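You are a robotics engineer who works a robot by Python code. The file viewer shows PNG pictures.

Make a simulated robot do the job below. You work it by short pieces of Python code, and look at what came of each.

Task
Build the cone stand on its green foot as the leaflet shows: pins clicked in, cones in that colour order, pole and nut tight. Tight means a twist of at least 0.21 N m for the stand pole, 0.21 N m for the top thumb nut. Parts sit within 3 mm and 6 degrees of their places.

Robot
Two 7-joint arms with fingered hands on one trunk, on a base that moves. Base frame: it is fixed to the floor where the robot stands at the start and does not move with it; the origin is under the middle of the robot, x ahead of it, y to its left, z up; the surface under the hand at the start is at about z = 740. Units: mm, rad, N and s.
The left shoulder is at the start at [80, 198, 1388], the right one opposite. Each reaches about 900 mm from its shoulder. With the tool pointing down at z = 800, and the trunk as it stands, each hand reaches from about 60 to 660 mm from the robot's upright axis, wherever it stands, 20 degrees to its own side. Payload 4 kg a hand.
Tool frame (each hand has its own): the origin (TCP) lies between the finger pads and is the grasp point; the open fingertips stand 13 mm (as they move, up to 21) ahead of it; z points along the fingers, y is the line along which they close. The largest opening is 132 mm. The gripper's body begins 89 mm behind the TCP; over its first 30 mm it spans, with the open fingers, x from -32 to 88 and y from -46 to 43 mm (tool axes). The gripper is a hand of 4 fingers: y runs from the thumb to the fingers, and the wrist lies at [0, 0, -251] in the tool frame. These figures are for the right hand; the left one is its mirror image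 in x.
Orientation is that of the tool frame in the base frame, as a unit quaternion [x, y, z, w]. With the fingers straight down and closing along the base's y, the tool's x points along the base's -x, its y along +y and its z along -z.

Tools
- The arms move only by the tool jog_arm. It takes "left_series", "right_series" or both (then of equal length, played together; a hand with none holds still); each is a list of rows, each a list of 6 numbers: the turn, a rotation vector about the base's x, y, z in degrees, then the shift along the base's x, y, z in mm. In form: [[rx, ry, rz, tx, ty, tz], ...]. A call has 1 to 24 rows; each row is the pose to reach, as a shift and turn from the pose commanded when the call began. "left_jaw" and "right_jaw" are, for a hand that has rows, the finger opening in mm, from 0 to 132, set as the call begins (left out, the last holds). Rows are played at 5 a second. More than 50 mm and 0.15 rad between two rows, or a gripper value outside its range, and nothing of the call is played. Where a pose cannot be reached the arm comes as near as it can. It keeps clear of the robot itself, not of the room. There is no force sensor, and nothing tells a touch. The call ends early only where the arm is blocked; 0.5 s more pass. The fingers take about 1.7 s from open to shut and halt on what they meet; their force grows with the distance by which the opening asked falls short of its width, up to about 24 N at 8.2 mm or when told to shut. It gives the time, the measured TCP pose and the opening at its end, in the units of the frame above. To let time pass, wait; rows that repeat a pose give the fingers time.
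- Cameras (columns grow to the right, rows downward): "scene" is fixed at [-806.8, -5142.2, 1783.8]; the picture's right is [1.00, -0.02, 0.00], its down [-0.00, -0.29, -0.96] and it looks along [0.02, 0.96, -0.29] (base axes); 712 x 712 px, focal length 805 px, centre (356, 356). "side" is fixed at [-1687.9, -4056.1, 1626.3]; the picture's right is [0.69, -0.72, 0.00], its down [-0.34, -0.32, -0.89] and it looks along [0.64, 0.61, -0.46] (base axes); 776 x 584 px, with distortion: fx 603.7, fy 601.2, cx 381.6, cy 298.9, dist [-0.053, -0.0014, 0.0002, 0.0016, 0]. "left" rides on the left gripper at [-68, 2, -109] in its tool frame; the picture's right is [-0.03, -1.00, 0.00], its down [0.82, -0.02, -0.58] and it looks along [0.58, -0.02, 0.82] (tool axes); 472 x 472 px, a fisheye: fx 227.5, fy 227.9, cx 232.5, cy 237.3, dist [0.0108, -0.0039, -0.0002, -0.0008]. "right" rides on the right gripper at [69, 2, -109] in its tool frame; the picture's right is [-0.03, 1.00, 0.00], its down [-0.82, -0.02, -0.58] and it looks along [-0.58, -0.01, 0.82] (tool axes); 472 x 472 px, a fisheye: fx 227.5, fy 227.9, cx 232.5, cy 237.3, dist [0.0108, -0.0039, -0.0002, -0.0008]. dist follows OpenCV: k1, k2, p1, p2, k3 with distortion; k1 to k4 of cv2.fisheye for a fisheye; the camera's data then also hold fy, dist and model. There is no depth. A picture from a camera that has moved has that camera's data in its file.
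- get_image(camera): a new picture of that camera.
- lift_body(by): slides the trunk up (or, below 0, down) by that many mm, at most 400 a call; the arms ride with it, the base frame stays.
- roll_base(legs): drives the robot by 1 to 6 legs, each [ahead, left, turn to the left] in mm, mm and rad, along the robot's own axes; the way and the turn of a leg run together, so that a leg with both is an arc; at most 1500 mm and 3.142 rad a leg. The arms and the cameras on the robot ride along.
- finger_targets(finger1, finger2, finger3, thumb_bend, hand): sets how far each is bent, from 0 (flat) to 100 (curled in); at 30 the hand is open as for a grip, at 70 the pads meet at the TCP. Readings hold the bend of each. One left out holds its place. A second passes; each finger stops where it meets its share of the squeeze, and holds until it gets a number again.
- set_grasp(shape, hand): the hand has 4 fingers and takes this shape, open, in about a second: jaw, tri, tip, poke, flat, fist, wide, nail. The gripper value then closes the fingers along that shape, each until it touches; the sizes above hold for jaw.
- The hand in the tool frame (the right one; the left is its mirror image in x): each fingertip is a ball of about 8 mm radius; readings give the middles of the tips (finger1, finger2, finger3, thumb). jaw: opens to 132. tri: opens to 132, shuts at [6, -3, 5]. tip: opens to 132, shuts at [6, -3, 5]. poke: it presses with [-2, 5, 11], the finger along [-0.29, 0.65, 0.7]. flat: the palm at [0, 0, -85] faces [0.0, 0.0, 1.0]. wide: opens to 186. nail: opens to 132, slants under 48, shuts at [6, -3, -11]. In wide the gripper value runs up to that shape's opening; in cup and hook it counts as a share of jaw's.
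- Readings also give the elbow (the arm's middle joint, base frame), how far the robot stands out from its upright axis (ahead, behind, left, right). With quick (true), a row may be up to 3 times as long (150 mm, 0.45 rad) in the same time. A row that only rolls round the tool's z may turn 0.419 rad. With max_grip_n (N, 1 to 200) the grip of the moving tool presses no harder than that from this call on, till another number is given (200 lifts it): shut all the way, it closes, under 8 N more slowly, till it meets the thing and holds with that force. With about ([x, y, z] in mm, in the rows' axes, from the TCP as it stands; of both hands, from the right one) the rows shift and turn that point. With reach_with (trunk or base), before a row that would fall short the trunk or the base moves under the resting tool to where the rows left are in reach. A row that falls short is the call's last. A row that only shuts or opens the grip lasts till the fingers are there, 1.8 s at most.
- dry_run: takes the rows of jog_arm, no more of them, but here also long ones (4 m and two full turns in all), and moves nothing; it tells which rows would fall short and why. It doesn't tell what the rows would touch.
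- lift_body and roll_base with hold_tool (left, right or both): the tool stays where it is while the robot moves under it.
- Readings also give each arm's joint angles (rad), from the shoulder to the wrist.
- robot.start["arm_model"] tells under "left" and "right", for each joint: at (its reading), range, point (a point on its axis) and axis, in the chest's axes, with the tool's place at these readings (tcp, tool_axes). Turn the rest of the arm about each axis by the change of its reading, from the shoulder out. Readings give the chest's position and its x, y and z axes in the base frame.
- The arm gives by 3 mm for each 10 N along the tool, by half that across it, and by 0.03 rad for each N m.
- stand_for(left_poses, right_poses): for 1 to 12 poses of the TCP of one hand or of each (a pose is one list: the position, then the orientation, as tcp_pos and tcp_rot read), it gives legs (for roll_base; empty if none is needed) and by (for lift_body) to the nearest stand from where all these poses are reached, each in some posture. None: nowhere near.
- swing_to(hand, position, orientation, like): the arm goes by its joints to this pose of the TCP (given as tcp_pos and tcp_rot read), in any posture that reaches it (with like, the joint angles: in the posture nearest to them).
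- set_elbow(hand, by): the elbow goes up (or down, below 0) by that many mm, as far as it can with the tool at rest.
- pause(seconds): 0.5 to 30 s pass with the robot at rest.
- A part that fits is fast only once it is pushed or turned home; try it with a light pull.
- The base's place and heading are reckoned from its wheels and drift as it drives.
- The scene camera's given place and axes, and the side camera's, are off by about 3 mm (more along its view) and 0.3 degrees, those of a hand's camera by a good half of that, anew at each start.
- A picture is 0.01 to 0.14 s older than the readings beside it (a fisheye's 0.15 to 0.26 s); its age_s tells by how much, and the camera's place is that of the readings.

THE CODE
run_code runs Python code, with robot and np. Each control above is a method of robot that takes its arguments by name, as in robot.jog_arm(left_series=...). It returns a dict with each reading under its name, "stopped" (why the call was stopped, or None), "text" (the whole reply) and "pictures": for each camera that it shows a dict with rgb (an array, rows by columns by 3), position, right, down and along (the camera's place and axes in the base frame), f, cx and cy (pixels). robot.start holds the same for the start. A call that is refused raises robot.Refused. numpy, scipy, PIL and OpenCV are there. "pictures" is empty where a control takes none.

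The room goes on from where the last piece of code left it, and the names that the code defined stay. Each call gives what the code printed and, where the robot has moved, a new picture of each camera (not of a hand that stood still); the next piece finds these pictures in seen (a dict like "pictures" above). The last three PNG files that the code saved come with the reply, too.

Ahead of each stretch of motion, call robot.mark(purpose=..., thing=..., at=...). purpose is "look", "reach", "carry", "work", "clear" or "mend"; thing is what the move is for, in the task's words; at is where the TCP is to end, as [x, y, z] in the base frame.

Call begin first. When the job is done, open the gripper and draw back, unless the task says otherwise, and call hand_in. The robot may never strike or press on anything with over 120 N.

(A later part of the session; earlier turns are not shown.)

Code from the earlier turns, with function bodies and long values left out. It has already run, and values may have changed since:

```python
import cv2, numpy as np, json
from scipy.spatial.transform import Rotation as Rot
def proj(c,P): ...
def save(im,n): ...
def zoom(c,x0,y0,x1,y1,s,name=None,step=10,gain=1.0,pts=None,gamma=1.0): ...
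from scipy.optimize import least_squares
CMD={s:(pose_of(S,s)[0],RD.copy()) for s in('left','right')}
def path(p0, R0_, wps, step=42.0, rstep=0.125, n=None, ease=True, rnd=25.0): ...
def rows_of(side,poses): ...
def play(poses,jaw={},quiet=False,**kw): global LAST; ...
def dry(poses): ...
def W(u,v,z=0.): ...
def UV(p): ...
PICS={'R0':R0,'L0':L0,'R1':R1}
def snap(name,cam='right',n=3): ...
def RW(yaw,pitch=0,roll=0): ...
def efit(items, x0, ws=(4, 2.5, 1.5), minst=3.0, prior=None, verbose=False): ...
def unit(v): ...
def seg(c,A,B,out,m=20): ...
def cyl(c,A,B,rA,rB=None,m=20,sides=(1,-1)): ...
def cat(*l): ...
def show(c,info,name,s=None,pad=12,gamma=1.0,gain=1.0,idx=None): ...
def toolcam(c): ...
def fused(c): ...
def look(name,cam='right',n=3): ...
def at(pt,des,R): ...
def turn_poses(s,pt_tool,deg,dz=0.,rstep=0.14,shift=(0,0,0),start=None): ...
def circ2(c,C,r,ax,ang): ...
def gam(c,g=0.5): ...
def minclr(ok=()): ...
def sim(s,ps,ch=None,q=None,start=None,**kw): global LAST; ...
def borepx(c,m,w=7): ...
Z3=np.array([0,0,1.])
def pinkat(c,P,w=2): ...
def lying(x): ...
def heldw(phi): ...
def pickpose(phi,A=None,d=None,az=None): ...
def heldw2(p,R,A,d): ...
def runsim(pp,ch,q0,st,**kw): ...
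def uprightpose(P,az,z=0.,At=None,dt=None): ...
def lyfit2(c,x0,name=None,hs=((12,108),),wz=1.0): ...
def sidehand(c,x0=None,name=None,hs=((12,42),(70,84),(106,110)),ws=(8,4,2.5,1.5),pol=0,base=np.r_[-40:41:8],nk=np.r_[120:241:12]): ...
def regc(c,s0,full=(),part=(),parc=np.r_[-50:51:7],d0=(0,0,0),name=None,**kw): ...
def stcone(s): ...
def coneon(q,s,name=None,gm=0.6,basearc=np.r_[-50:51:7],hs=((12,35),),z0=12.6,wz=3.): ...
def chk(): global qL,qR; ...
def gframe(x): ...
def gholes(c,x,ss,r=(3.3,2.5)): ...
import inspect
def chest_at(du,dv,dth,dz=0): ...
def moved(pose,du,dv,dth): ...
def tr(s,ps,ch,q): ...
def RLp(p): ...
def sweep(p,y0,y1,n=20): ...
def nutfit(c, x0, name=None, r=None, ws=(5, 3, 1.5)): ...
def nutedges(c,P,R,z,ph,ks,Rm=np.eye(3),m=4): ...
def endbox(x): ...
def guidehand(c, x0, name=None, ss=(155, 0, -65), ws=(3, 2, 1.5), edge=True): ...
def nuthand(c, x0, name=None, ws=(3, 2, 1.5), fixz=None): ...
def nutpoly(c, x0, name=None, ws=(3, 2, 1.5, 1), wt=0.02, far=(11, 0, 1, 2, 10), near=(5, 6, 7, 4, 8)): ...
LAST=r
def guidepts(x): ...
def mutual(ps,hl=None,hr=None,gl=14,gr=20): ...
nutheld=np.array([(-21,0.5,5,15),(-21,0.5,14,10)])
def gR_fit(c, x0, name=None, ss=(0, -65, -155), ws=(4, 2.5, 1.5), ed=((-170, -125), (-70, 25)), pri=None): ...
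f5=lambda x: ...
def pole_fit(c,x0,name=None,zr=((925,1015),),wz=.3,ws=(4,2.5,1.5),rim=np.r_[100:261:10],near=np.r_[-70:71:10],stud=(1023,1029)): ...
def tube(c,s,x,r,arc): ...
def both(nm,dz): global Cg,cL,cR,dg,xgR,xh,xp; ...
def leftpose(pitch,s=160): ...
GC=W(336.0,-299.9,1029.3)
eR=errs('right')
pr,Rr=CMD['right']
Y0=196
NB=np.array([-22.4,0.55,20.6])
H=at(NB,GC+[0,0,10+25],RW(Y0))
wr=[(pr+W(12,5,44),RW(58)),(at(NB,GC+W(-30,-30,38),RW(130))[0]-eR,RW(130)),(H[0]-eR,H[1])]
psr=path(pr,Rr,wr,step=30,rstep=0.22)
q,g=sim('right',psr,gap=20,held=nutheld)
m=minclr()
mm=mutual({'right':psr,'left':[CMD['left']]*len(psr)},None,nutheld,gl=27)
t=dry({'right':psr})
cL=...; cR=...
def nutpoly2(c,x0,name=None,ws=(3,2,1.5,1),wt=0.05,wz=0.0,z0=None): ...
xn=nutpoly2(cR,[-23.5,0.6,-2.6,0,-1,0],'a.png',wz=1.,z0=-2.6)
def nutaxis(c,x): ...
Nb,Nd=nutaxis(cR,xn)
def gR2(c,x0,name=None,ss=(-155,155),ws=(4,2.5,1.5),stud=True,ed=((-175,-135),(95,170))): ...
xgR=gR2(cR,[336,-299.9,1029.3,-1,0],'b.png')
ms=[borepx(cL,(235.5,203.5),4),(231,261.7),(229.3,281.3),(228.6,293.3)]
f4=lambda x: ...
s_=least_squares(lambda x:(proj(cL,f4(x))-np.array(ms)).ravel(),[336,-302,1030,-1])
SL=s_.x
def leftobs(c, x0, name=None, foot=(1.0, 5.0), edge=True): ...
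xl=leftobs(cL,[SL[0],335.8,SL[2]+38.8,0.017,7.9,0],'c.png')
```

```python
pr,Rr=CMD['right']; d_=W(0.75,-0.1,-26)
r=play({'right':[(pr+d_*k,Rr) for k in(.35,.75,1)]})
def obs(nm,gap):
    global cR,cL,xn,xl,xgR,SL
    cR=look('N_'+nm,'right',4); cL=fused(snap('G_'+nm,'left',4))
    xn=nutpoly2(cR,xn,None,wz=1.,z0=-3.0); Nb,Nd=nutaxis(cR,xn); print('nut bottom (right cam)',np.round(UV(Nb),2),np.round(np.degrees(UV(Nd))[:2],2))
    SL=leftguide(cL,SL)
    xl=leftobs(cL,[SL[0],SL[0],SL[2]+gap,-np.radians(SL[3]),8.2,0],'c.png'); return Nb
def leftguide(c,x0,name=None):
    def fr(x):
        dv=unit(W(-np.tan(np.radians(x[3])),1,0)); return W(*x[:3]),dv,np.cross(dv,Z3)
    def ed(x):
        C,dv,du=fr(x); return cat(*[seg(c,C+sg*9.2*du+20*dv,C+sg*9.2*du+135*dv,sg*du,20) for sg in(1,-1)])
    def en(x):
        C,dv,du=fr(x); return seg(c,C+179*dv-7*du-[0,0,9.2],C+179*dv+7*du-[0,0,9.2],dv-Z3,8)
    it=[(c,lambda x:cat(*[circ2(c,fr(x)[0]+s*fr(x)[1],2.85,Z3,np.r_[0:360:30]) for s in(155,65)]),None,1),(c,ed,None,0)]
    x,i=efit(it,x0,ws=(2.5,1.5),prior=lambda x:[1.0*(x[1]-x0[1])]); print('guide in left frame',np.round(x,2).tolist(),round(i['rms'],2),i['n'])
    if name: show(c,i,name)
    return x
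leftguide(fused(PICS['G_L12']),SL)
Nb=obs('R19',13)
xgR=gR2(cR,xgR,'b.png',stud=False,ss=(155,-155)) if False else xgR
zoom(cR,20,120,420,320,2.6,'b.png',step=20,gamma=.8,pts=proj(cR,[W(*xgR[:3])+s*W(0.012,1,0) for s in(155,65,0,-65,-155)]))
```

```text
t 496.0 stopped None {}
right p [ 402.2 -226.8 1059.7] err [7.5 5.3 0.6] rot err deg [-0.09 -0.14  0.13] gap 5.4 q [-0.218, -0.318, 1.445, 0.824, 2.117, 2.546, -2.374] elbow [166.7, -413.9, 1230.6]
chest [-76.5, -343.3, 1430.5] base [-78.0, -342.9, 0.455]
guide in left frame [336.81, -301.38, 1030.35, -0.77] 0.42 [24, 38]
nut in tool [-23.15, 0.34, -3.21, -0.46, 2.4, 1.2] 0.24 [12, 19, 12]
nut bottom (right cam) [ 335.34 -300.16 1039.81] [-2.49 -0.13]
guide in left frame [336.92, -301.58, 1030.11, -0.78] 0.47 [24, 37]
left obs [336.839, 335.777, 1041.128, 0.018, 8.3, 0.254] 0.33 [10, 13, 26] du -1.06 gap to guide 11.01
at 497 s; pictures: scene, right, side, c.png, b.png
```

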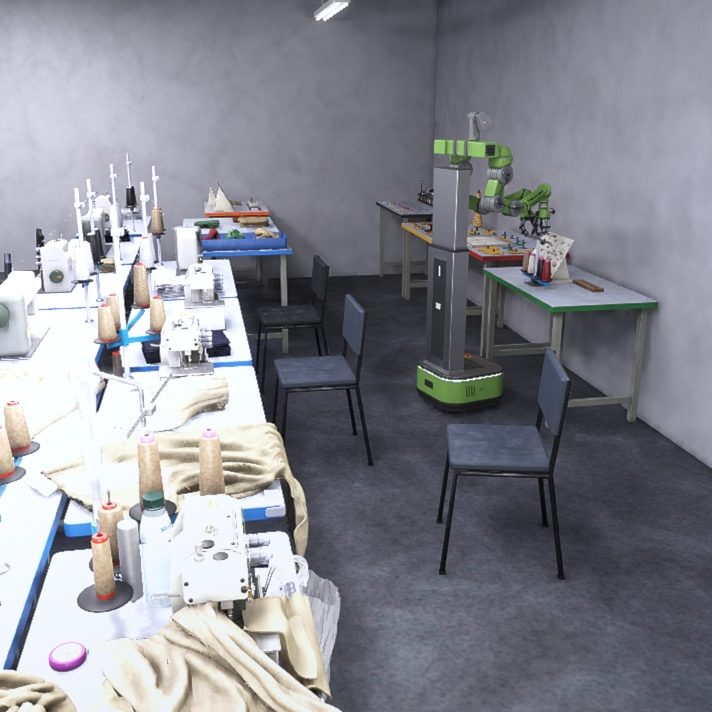

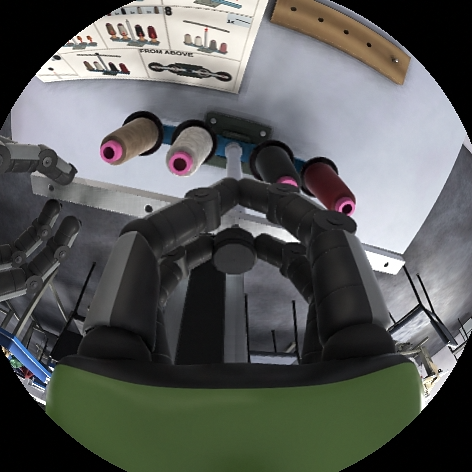

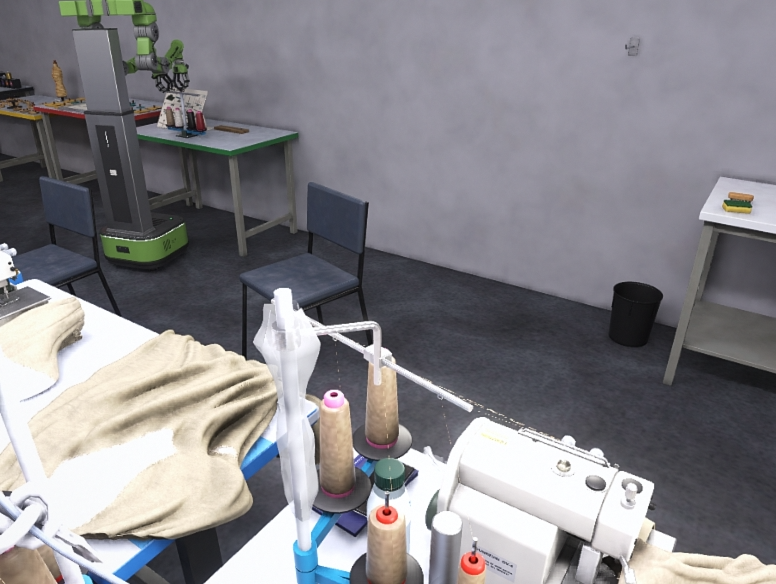

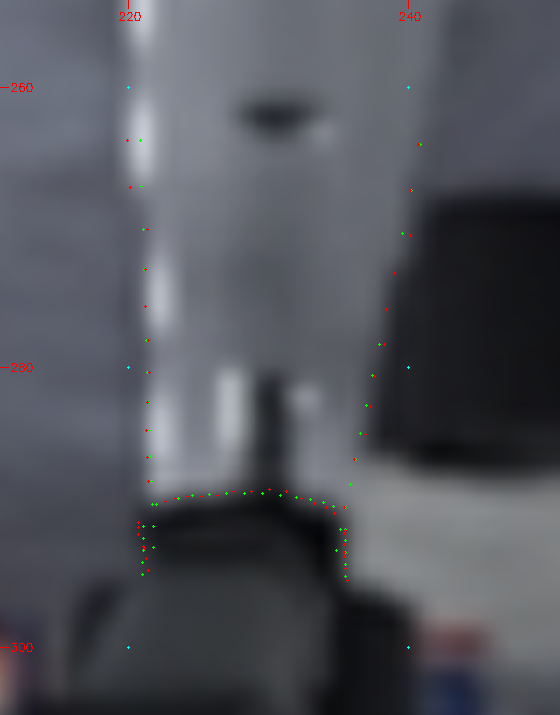

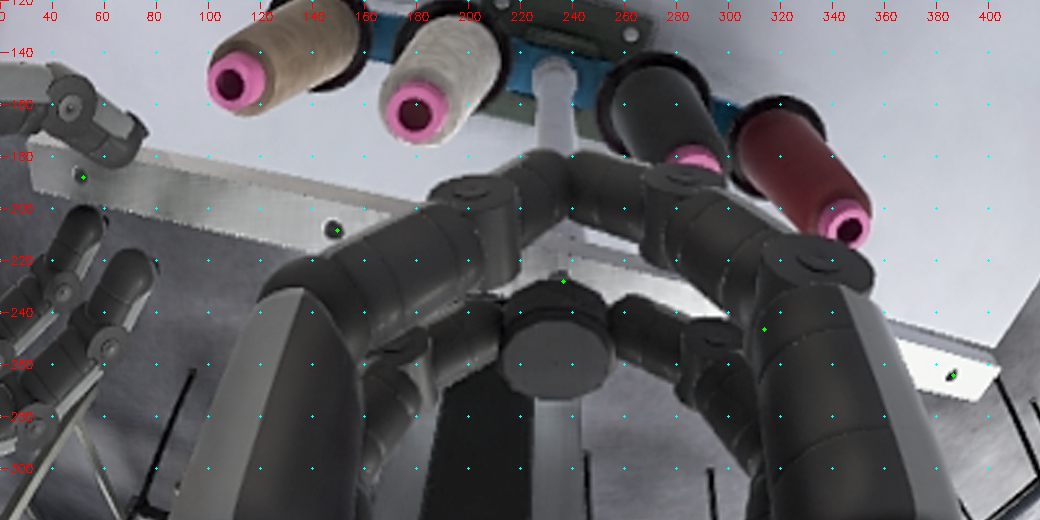

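```python
xgR=gR2(cR,[xgR[0],xgR[1]+1,xgR[2],-0.7,0],'b.png',stud=False,ss=(155,65,-155)); print('off',np.round(UV(Nb)-xgR[:3],2))
x18=gR2(fused(PICS['N_R18']),[336.2,-302.1,1029.6,-0.7,0],None,stud=False,ss=(155,65,-155))
zoom(cR,220,210,252,242,28,'a.png',step=4,gamma=.7,pts=np.vstack([circ2(cR,W(*xgR[:3]),3.25,Z3,np.r_[-90:91:15])[0],circ2(cR,Nb+[0,0,1.5],8.2,Z3,np.r_[-90:91:15])[0]]))
```

```text
guide [336.18, -301.26, 1029.83, -0.79, -0.01] 0.22 [36]
off [-0.84  1.1   9.98]
guide [336.28, -302.58, 1029.73, -0.79, -0.03] 0.25 [36]
at 497 s; pictures: b.png, a.png
```

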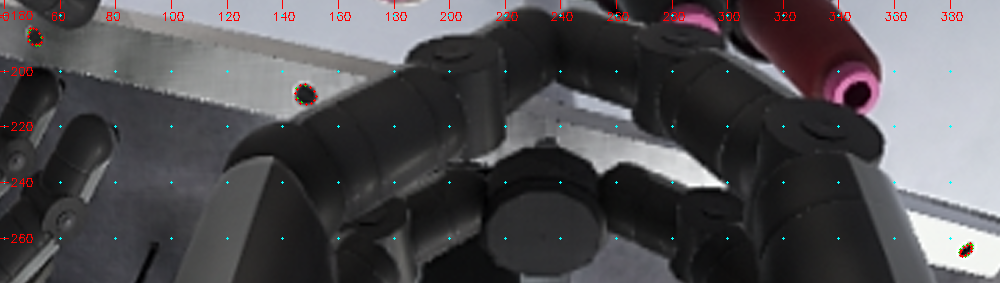

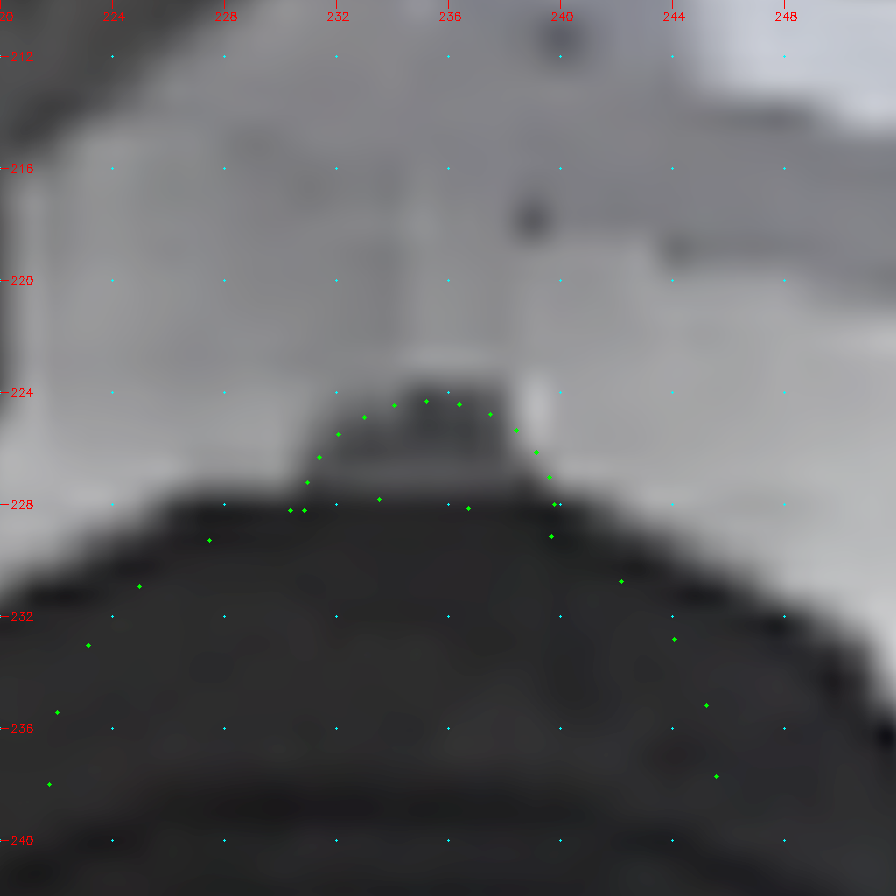

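```python
pr,Rr=CMD['right']; d_=W(0.95,-0.75,0)
r=play({'right':[(pr+d_,Rr),(pr+d_+[0,0,-1],Rr),(pr+d_+[0,0,-3],Rr),(pr+d_+[0,0,-5],Rr)]})
Nb=obs('R20',6.5); xgR=gR2(cR,xgR,None,stud=False,ss=(155,65,-155)); print('off',np.round(UV(Nb)-xgR[:3],2),LAST['right_fingertips'])
save(np.hstack([zoom(PICS[k],200,215,270,285,10,step=10,gamma=.55) for k in('N_R19','N_R20')]),'a.png')
```

```text
t 497.6 stopped None {}
right p [ 404.6 -228.6 1053.6] err [ 8.8  4.1 -0.5] rot err deg [-0.2  -0.16  0.13] gap 5.4 q [-0.216, -0.311, 1.424, 0.831, 2.129, 2.531, -2.363] elbow [167.8, -415.2, 1228.9]
chest [-76.5, -343.3, 1430.5] base [-78.1, -342.9, 0.455]
nut in tool [-23.19, 0.34, -3.17, -0.43, 2.46, 1.19] 0.24 [12, 19, 12]
nut bottom (right cam) [ 337.64 -301.74 1033.78] [-2.57 -0.19]
guide in left frame [336.77, -301.23, 1030.32, -0.79] 0.4 [24, 36]
left obs [337.094, 337.105, 1036.538, 0.004, 8.467, -0.409] 0.4 [10, 13, 25] du 0.01 gap to guide 6.21
guide [337.08, -302.61, 1028.81, -0.67, -0.05] 0.32 [33]
off [0.56 0.88 4.96] [[18.3, 7.1, 4.9], [-17.9, 18.5, 4.1], [-17.9, -18.9, 3.9], [18.6, -1.9, 3.4]]
at 498 s; pictures: scene, right, side, c.png, a.png
```

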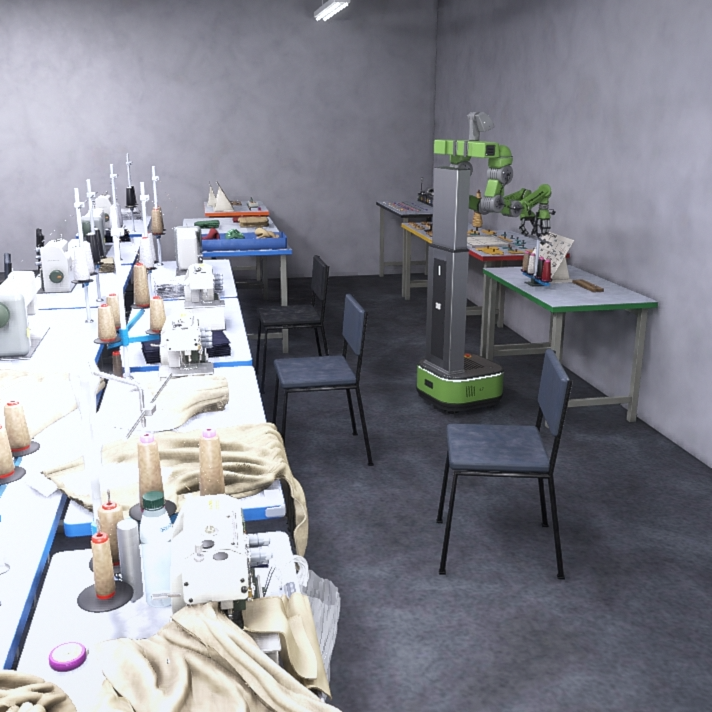

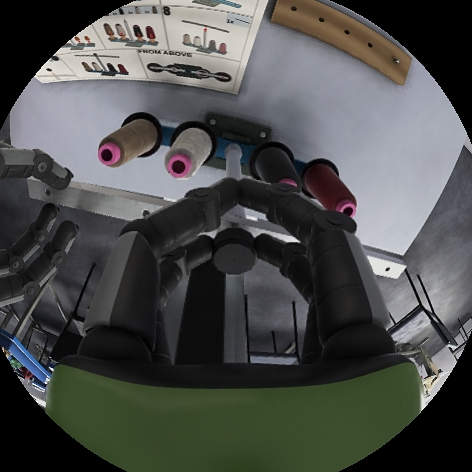

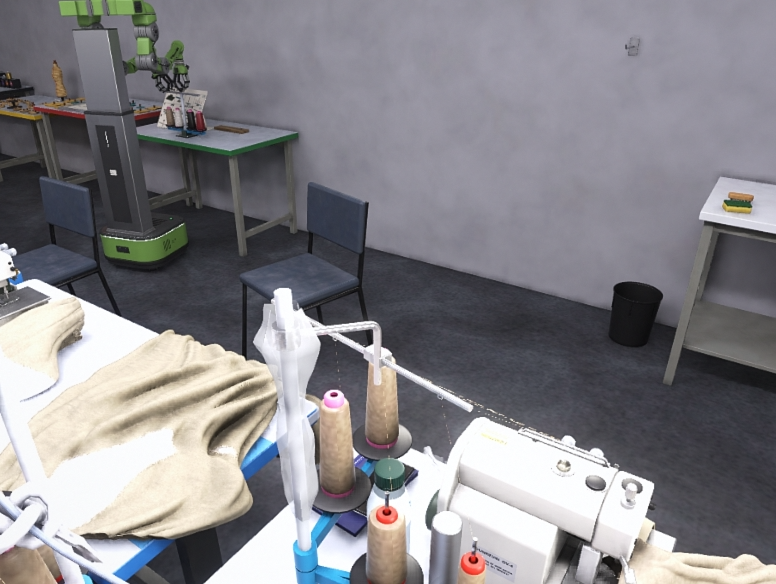

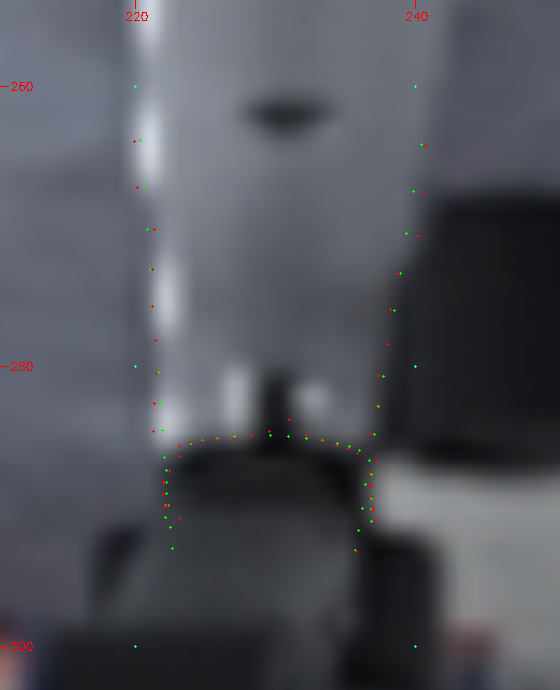

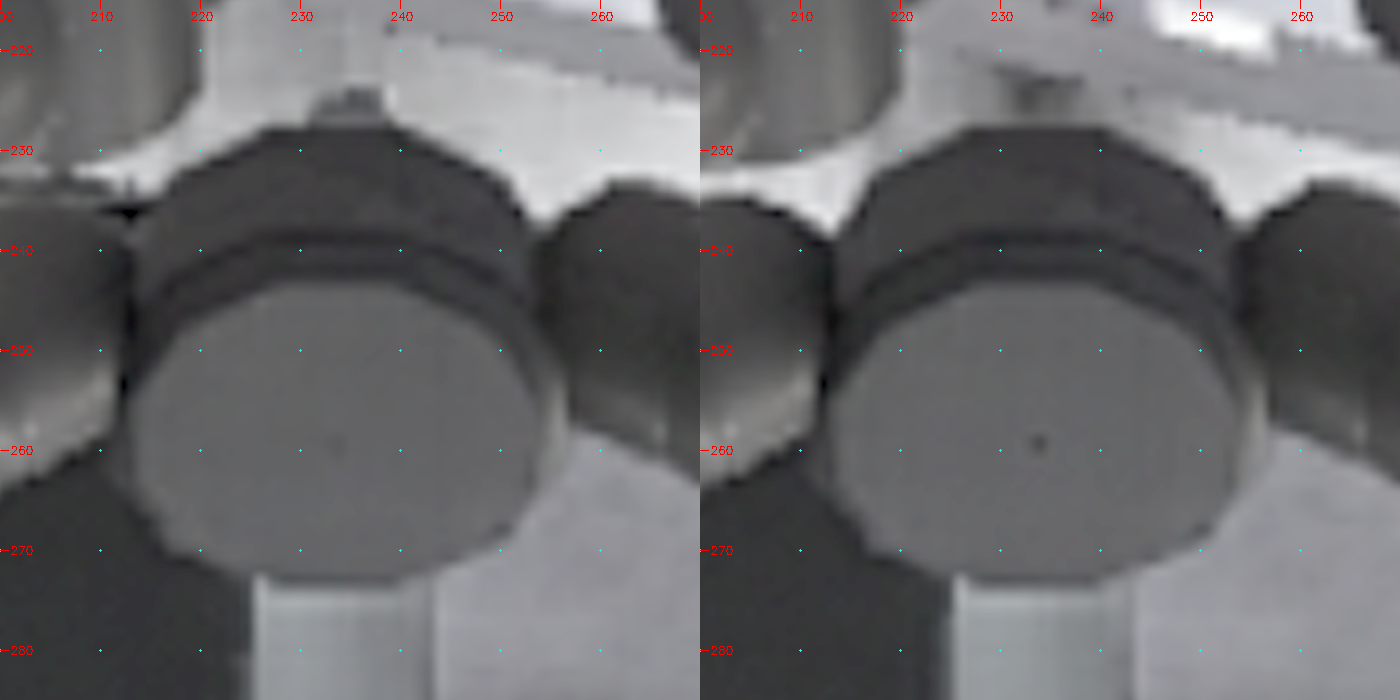

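```python
pr,Rr=CMD['right']
r=play({'right':[(pr+[0,0,-1.3],Rr),(pr+[0,0,-2.6],Rr)]})
Nb=obs('R21',4.2); xgR=gR2(cR,[336.3,-301.8,1029.6,-0.78,0],None,stud=False,ss=(155,-155)); print('off',np.round(UV(Nb)-xgR[:3],2),LAST['right_fingertips'])
def sweepdry(deg,dz=-1.0,pt=None):
    return dry({'right':turn_poses('right',pt,deg,dz=dz,rstep=0.25)})[:200]
NAX=np.array([xn[0]+0.3,xn[1]+0.1,5.])
for dg_ in(-300,-315,-330): print(dg_,sweepdry(dg_,pt=NAX))
```

```text
t 498.7 stopped None {}
right p [ 403.9 -228.5 1051.9] err [8.1 4.2 0.4] rot err deg [-0.09 -0.14  0.13] gap 5.4 q [-0.215, -0.312, 1.417, 0.836, 2.136, 2.524, -2.36] elbow [170.2, -412.9, 1227.4]
chest [-76.5, -343.4, 1430.5] base [-78.1, -342.9, 0.455]
nut in tool [-23.31, 0.47, -3.08, 0.39, 2.52, 1.92] 0.27 [12, 20, 12]
nut bottom (right cam) [ 336.91 -301.49 1031.4 ] [-2.39 -1.01]
guide in left frame [336.74, -301.12, 1030.38, -0.78] 0.41 [22, 36]
left obs [336.986, 336.871, 1034.346, 0.009, 8.408, -0.319] 0.39 [10, 11, 25] du -0.12 gap to guide 3.97
guide [336.4, -300.9, 1028.54, -0.45, -0.41] 0.25 [24]
off [ 0.51 -0.59  2.86] [[18.3, 7.1, 4.9], [-17.9, 18.5, 4.1], [-17.9, -18.9, 3.9], [18.6, -1.9, 3.4]]
-300 right hand would fall short: row 14, 15, 16, 17, 18, 19, 20, 21, 22 (row 14: joint 3, 7 at its end (1 is at the shoulder); short by 2.0 mm and 2.147 rad; another posture of the arm reaches the last po
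-315 right hand would fall short: row 14, 15, 16, 17, 18, 19, 20, 21, 22 (row 14: joint 3, 7 at its end (1 is at the shoulder); short by 2.0 mm and 2.129 rad; another posture of the arm reaches the last po
-330 right hand would fall short: row 13, 14, 15, 16, 17, 18, 19, 20, 21, 22 (row 13: joint 3, 7 at its end (1 is at the shoulder); short by 4.0 mm and 2.286 rad; another posture of the arm reaches the las
at 499 s; pictures: scene, side, c.png
```

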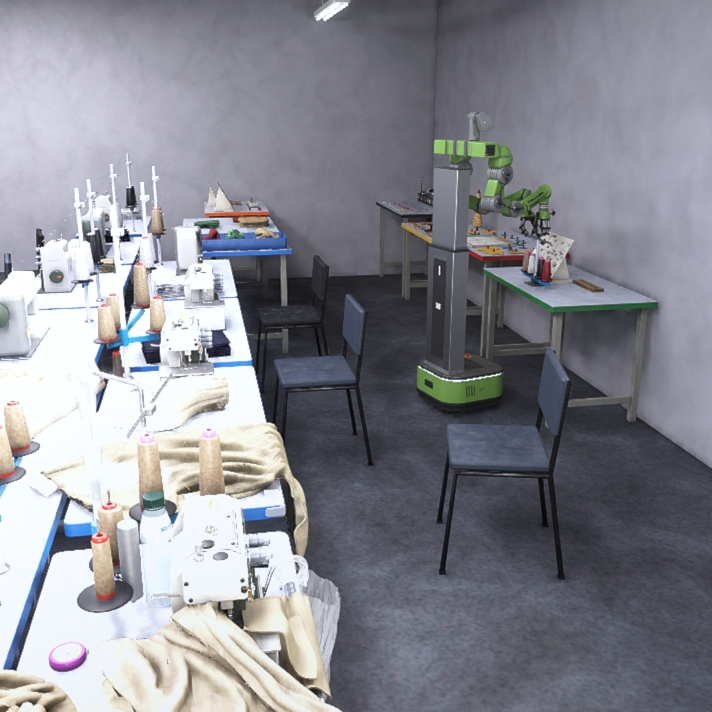

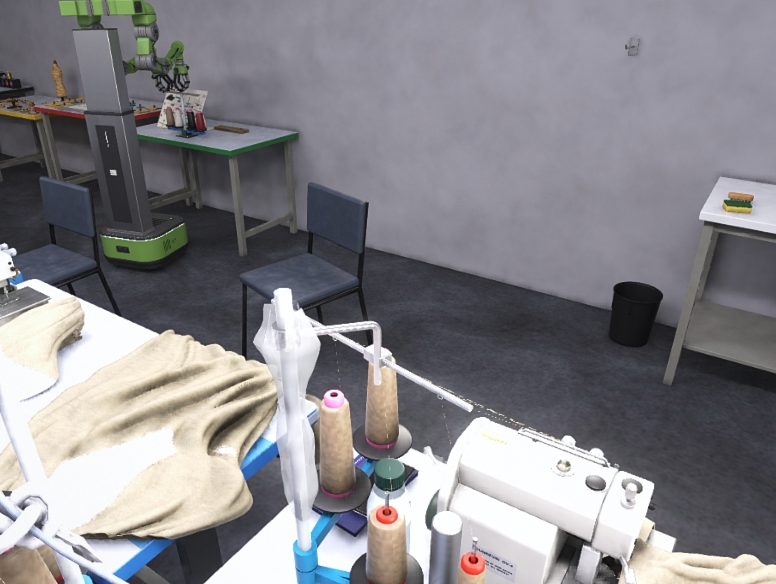

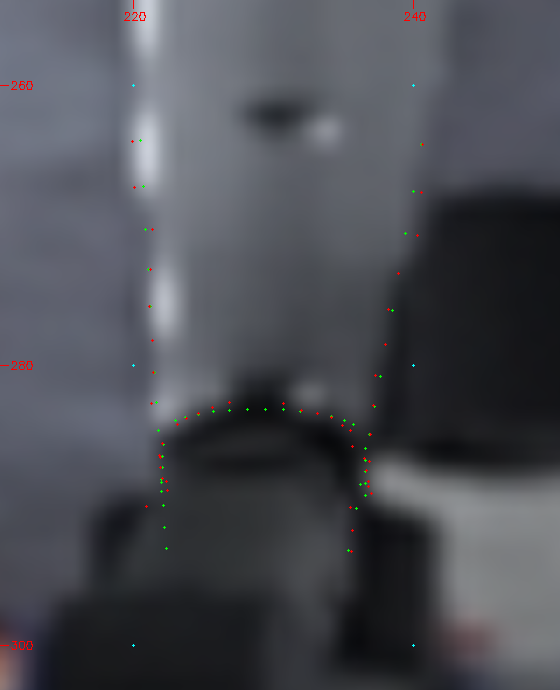

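```python
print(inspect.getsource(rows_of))
def rows_unwrapped(s,ps):
    rows=np.array(rows_of(s,ps),float); prev=np.zeros(3)
    for r_ in rows:
        a=np.linalg.norm(r_[:3])
        if a>1e-6:
            alt=r_[:3]*(a-360)/a
            if np.linalg.norm(alt-prev)<np.linalg.norm(r_[:3]-prev): r_[:3]=alt
        prev=r_[:3].copy()
    return rows.tolist()
def sweepdry(deg,dz=-1.0,pt=None):
    return robot.dry_run(right_series=rows_unwrapped('right',turn_poses('right',pt,deg,dz=dz,rstep=0.26)))['text'][:200].replace('\n',' | ')
for dg_ in(-280,-300,-315,-330): print(dg_,sweepdry(dg_,pt=NAX))
print(LAST["right joints allow a turn about the tool's z of"])
```

```text
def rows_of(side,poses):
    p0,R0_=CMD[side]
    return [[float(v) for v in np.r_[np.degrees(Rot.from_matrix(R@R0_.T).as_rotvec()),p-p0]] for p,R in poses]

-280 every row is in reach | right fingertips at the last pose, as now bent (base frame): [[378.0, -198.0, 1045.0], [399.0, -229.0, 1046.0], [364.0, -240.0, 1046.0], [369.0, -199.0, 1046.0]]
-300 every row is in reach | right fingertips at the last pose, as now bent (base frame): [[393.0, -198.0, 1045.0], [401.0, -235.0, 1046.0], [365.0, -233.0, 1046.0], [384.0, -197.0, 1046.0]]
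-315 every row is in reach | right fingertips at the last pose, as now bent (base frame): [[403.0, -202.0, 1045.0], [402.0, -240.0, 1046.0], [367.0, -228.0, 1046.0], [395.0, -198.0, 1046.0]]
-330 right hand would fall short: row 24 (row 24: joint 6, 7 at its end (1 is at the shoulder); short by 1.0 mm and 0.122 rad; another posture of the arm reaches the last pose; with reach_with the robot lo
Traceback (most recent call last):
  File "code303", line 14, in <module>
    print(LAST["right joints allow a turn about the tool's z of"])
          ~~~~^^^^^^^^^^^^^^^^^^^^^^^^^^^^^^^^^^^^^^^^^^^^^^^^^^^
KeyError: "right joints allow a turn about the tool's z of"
at 499 s; pictures: scene, side
```

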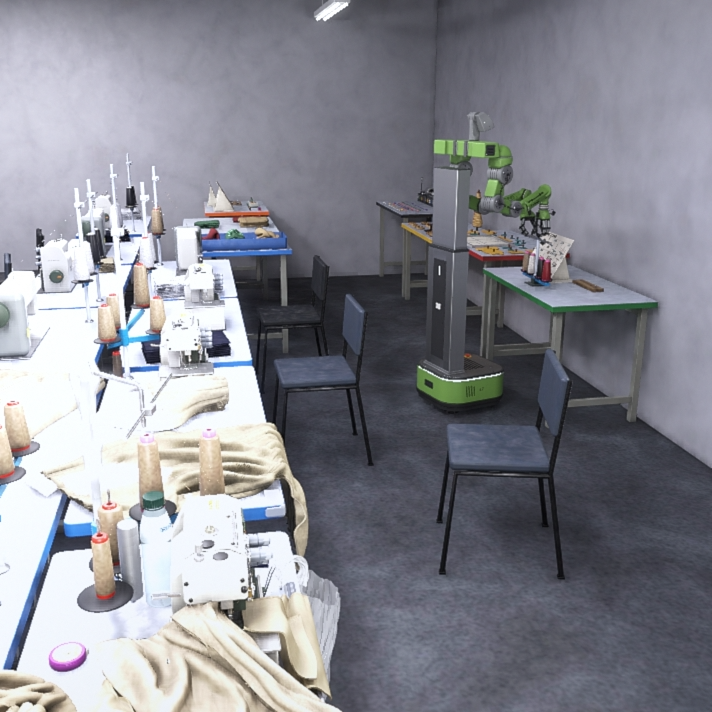

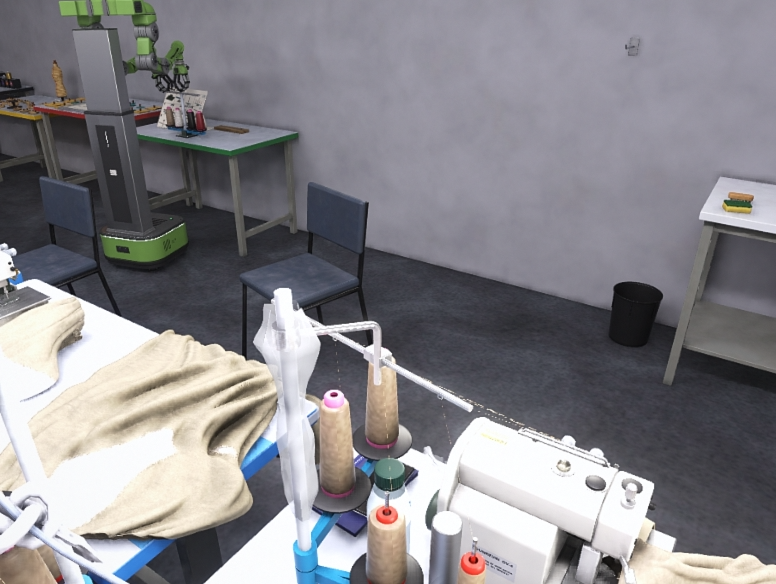

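```python
NAX=np.array([-22.4,-0.35,5.])
def stroke(deg,dz,pt,pre=0.,rstep=0.25):
    ps=turn_poses('right',pt,deg,dz=dz,rstep=rstep)
    ps=[(p+[0,0,pre*min(1,(k+1)/3)],R) for k,(p,R) in enumerate(ps)]
    t=robot.dry_run(right_series=rows_unwrapped('right',ps))['text']
    if not t.startswith('every'): print(t); return None
    return play({'right':ps},quick=True)
robot.mark(purpose='work',thing='top thumb nut',at=CMD['right'][0].tolist())
r=stroke(-300,-0.85,NAX,pre=-0.9)
cR=look('N_R22','right',4); cL=fused(snap('G_L22','left',4)); print(LAST['right_fingertips'])
SL=leftguide(cL,SL)
zoom(cR,195,200,275,285,10,'a.png',step=10,gamma=.6); zoom(cL,205,262,255,312,16,'b.png',step=10,gamma=.7)
```

```text
t 504.0 stopped None {}
right p [ 387.  -215.1 1049.5] err [ 9.6  4.8 -0.3] rot err deg [-0.01 -0.16 -0.05] gap 5.4 q [-0.269, -0.248, 1.201, 1.079, 1.953, 2.742, 2.749] elbow [166.7, -407.0, 1197.8]
chest [-76.3, -341.3, 1429.4] base [-78.0, -342.9, 0.455]
[[18.3, 7.1, 4.9], [-18.5, 16.2, 3.6], [-17.9, -18.9, 3.9], [18.6, -1.9, 3.4]]
guide in left frame [337.02, -301.88, 1029.92, -1.0] 0.47 [23, 30]
at 505 s; pictures: scene, right, side, a.png, b.png
```

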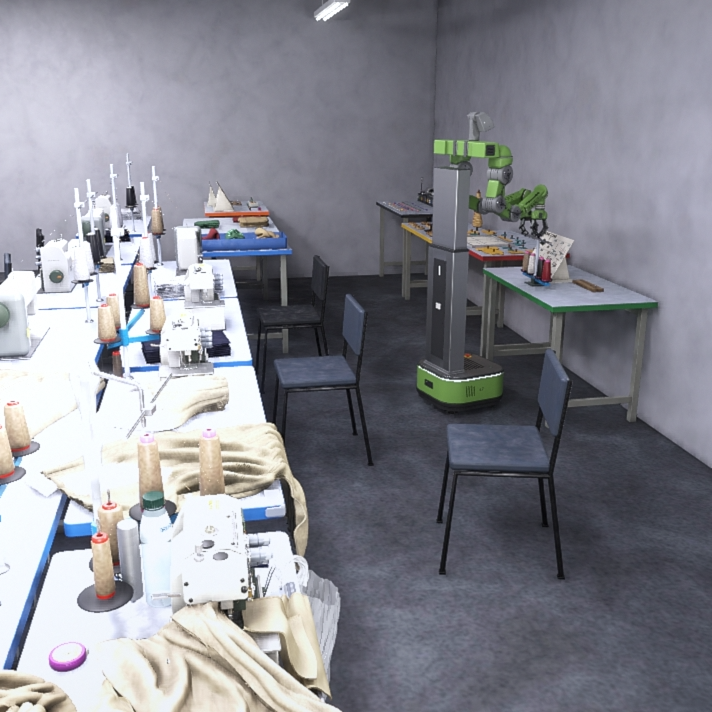

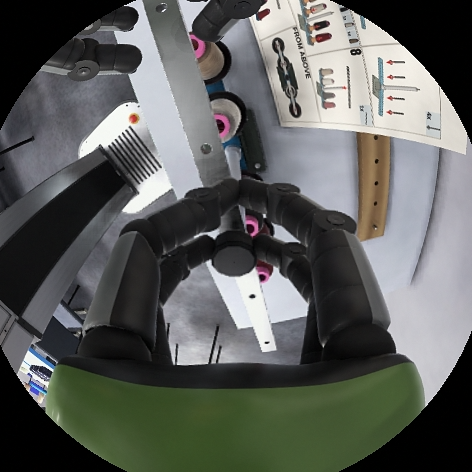

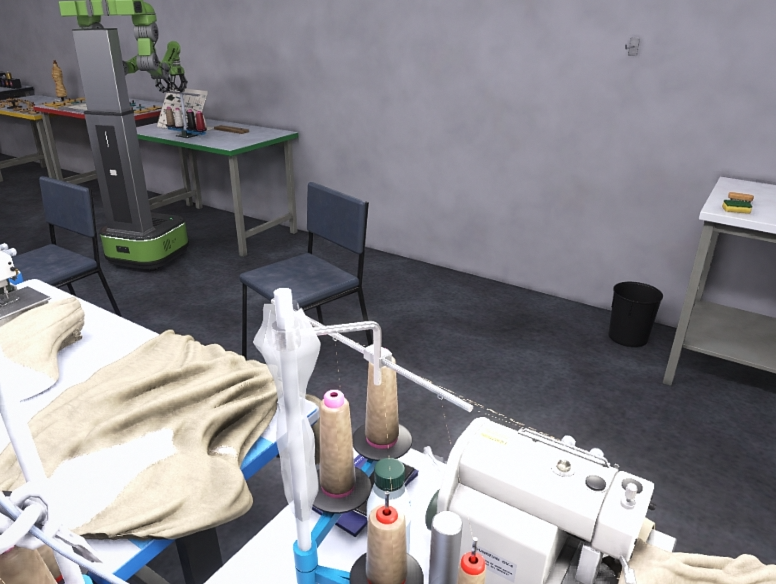

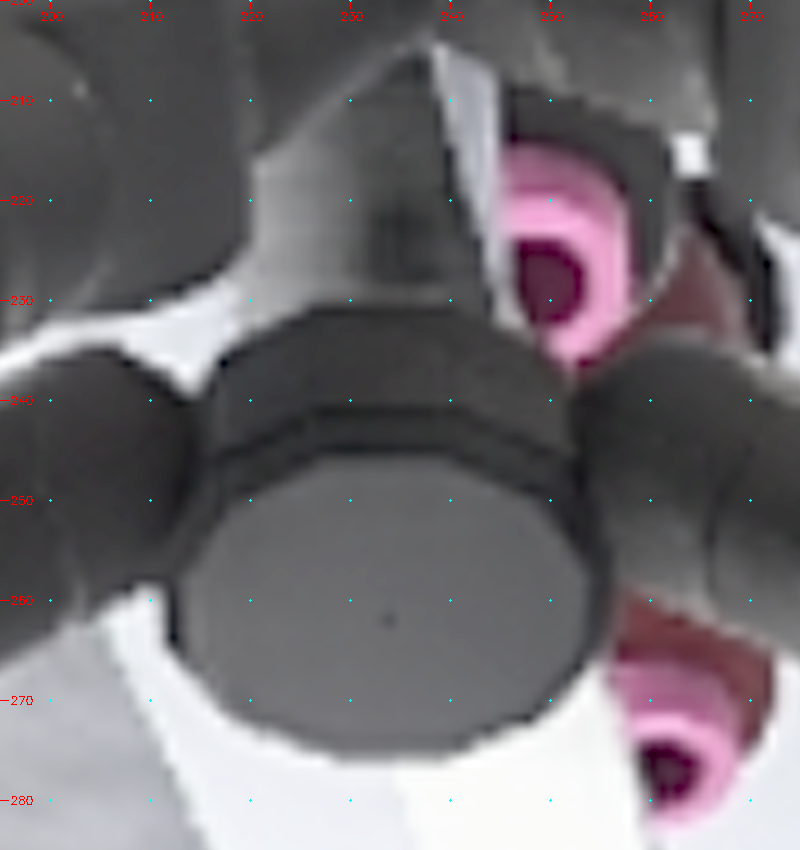

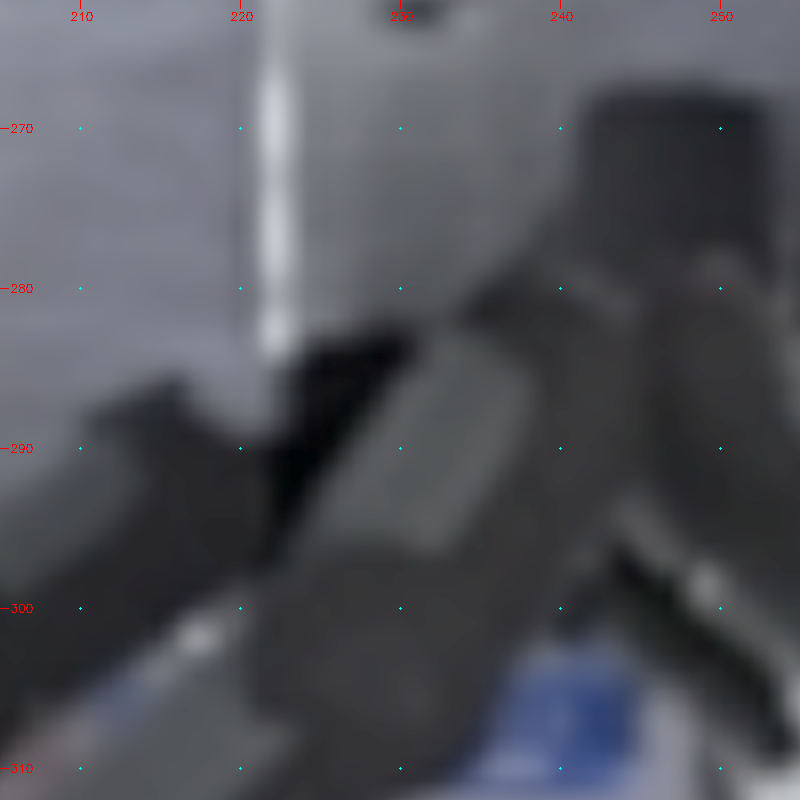

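```python
xn=nutpoly2(cR,[-25,0.5,-3.5,0,2,2],None,wz=.3,z0=-3.5)
r=play({'right':[CMD['right']]},jaw={'right':44})
cR=look('N_R23','right',4); cL=fused(snap('G_L23','left',4))
xn=nutpoly2(cR,xn,'a.png',wt=1,wz=.1,z0=-3.5); Nb,Nd=nutaxis(cR,xn); print(np.round(UV(Nb),2),np.round(UV(cR['tp']),2))
SL=leftguide(cL,SL); zoom(cL,205,262,255,312,16,'b.png',step=10,gamma=.7)
xgR=gR2(cR,[336.3,-301.5,1029.6,-1,0],'c.png',stud=False,ss=(155,65,-65,-155)); print('off',np.round(UV(Nb)-xgR[:3],2))
```

```text
nut in tool [-25.53, 0.34, -2.59, 0.27, 1.84, 1.15] 0.24 [12, 20, 12]
t 505.6 stopped None {}
right p [ 385.4 -217.  1049.7] err [ 8.   2.9 -0.1] rot err deg [-0.01 -0.16  0.11] gap 45.3 q [-0.267, -0.25, 1.197, 1.082, 1.957, 2.738, 2.747] elbow [163.3, -406.7, 1199.1]
chest [-78.0, -340.9, 1429.2] base [-78.1, -343.0, 0.455]
nut in tool [-24.47, 0.24, -2.78, 0.01, 1.44, 0.1] 0.33 [12, 20, 12]
[ 336.58 -303.48 1029.49] [ 341.97 -280.22 1050.02]
guide in left frame [337.64, -301.91, 1029.31, -0.74] 0.42 [24, 36]
guide [336.97, -302.33, 1029.55, -0.78, -0.02] 0.35 [45]
off [-0.39 -1.15 -0.05]
at 506 s; pictures: scene, right, side, a.png, b.png, c.png
```

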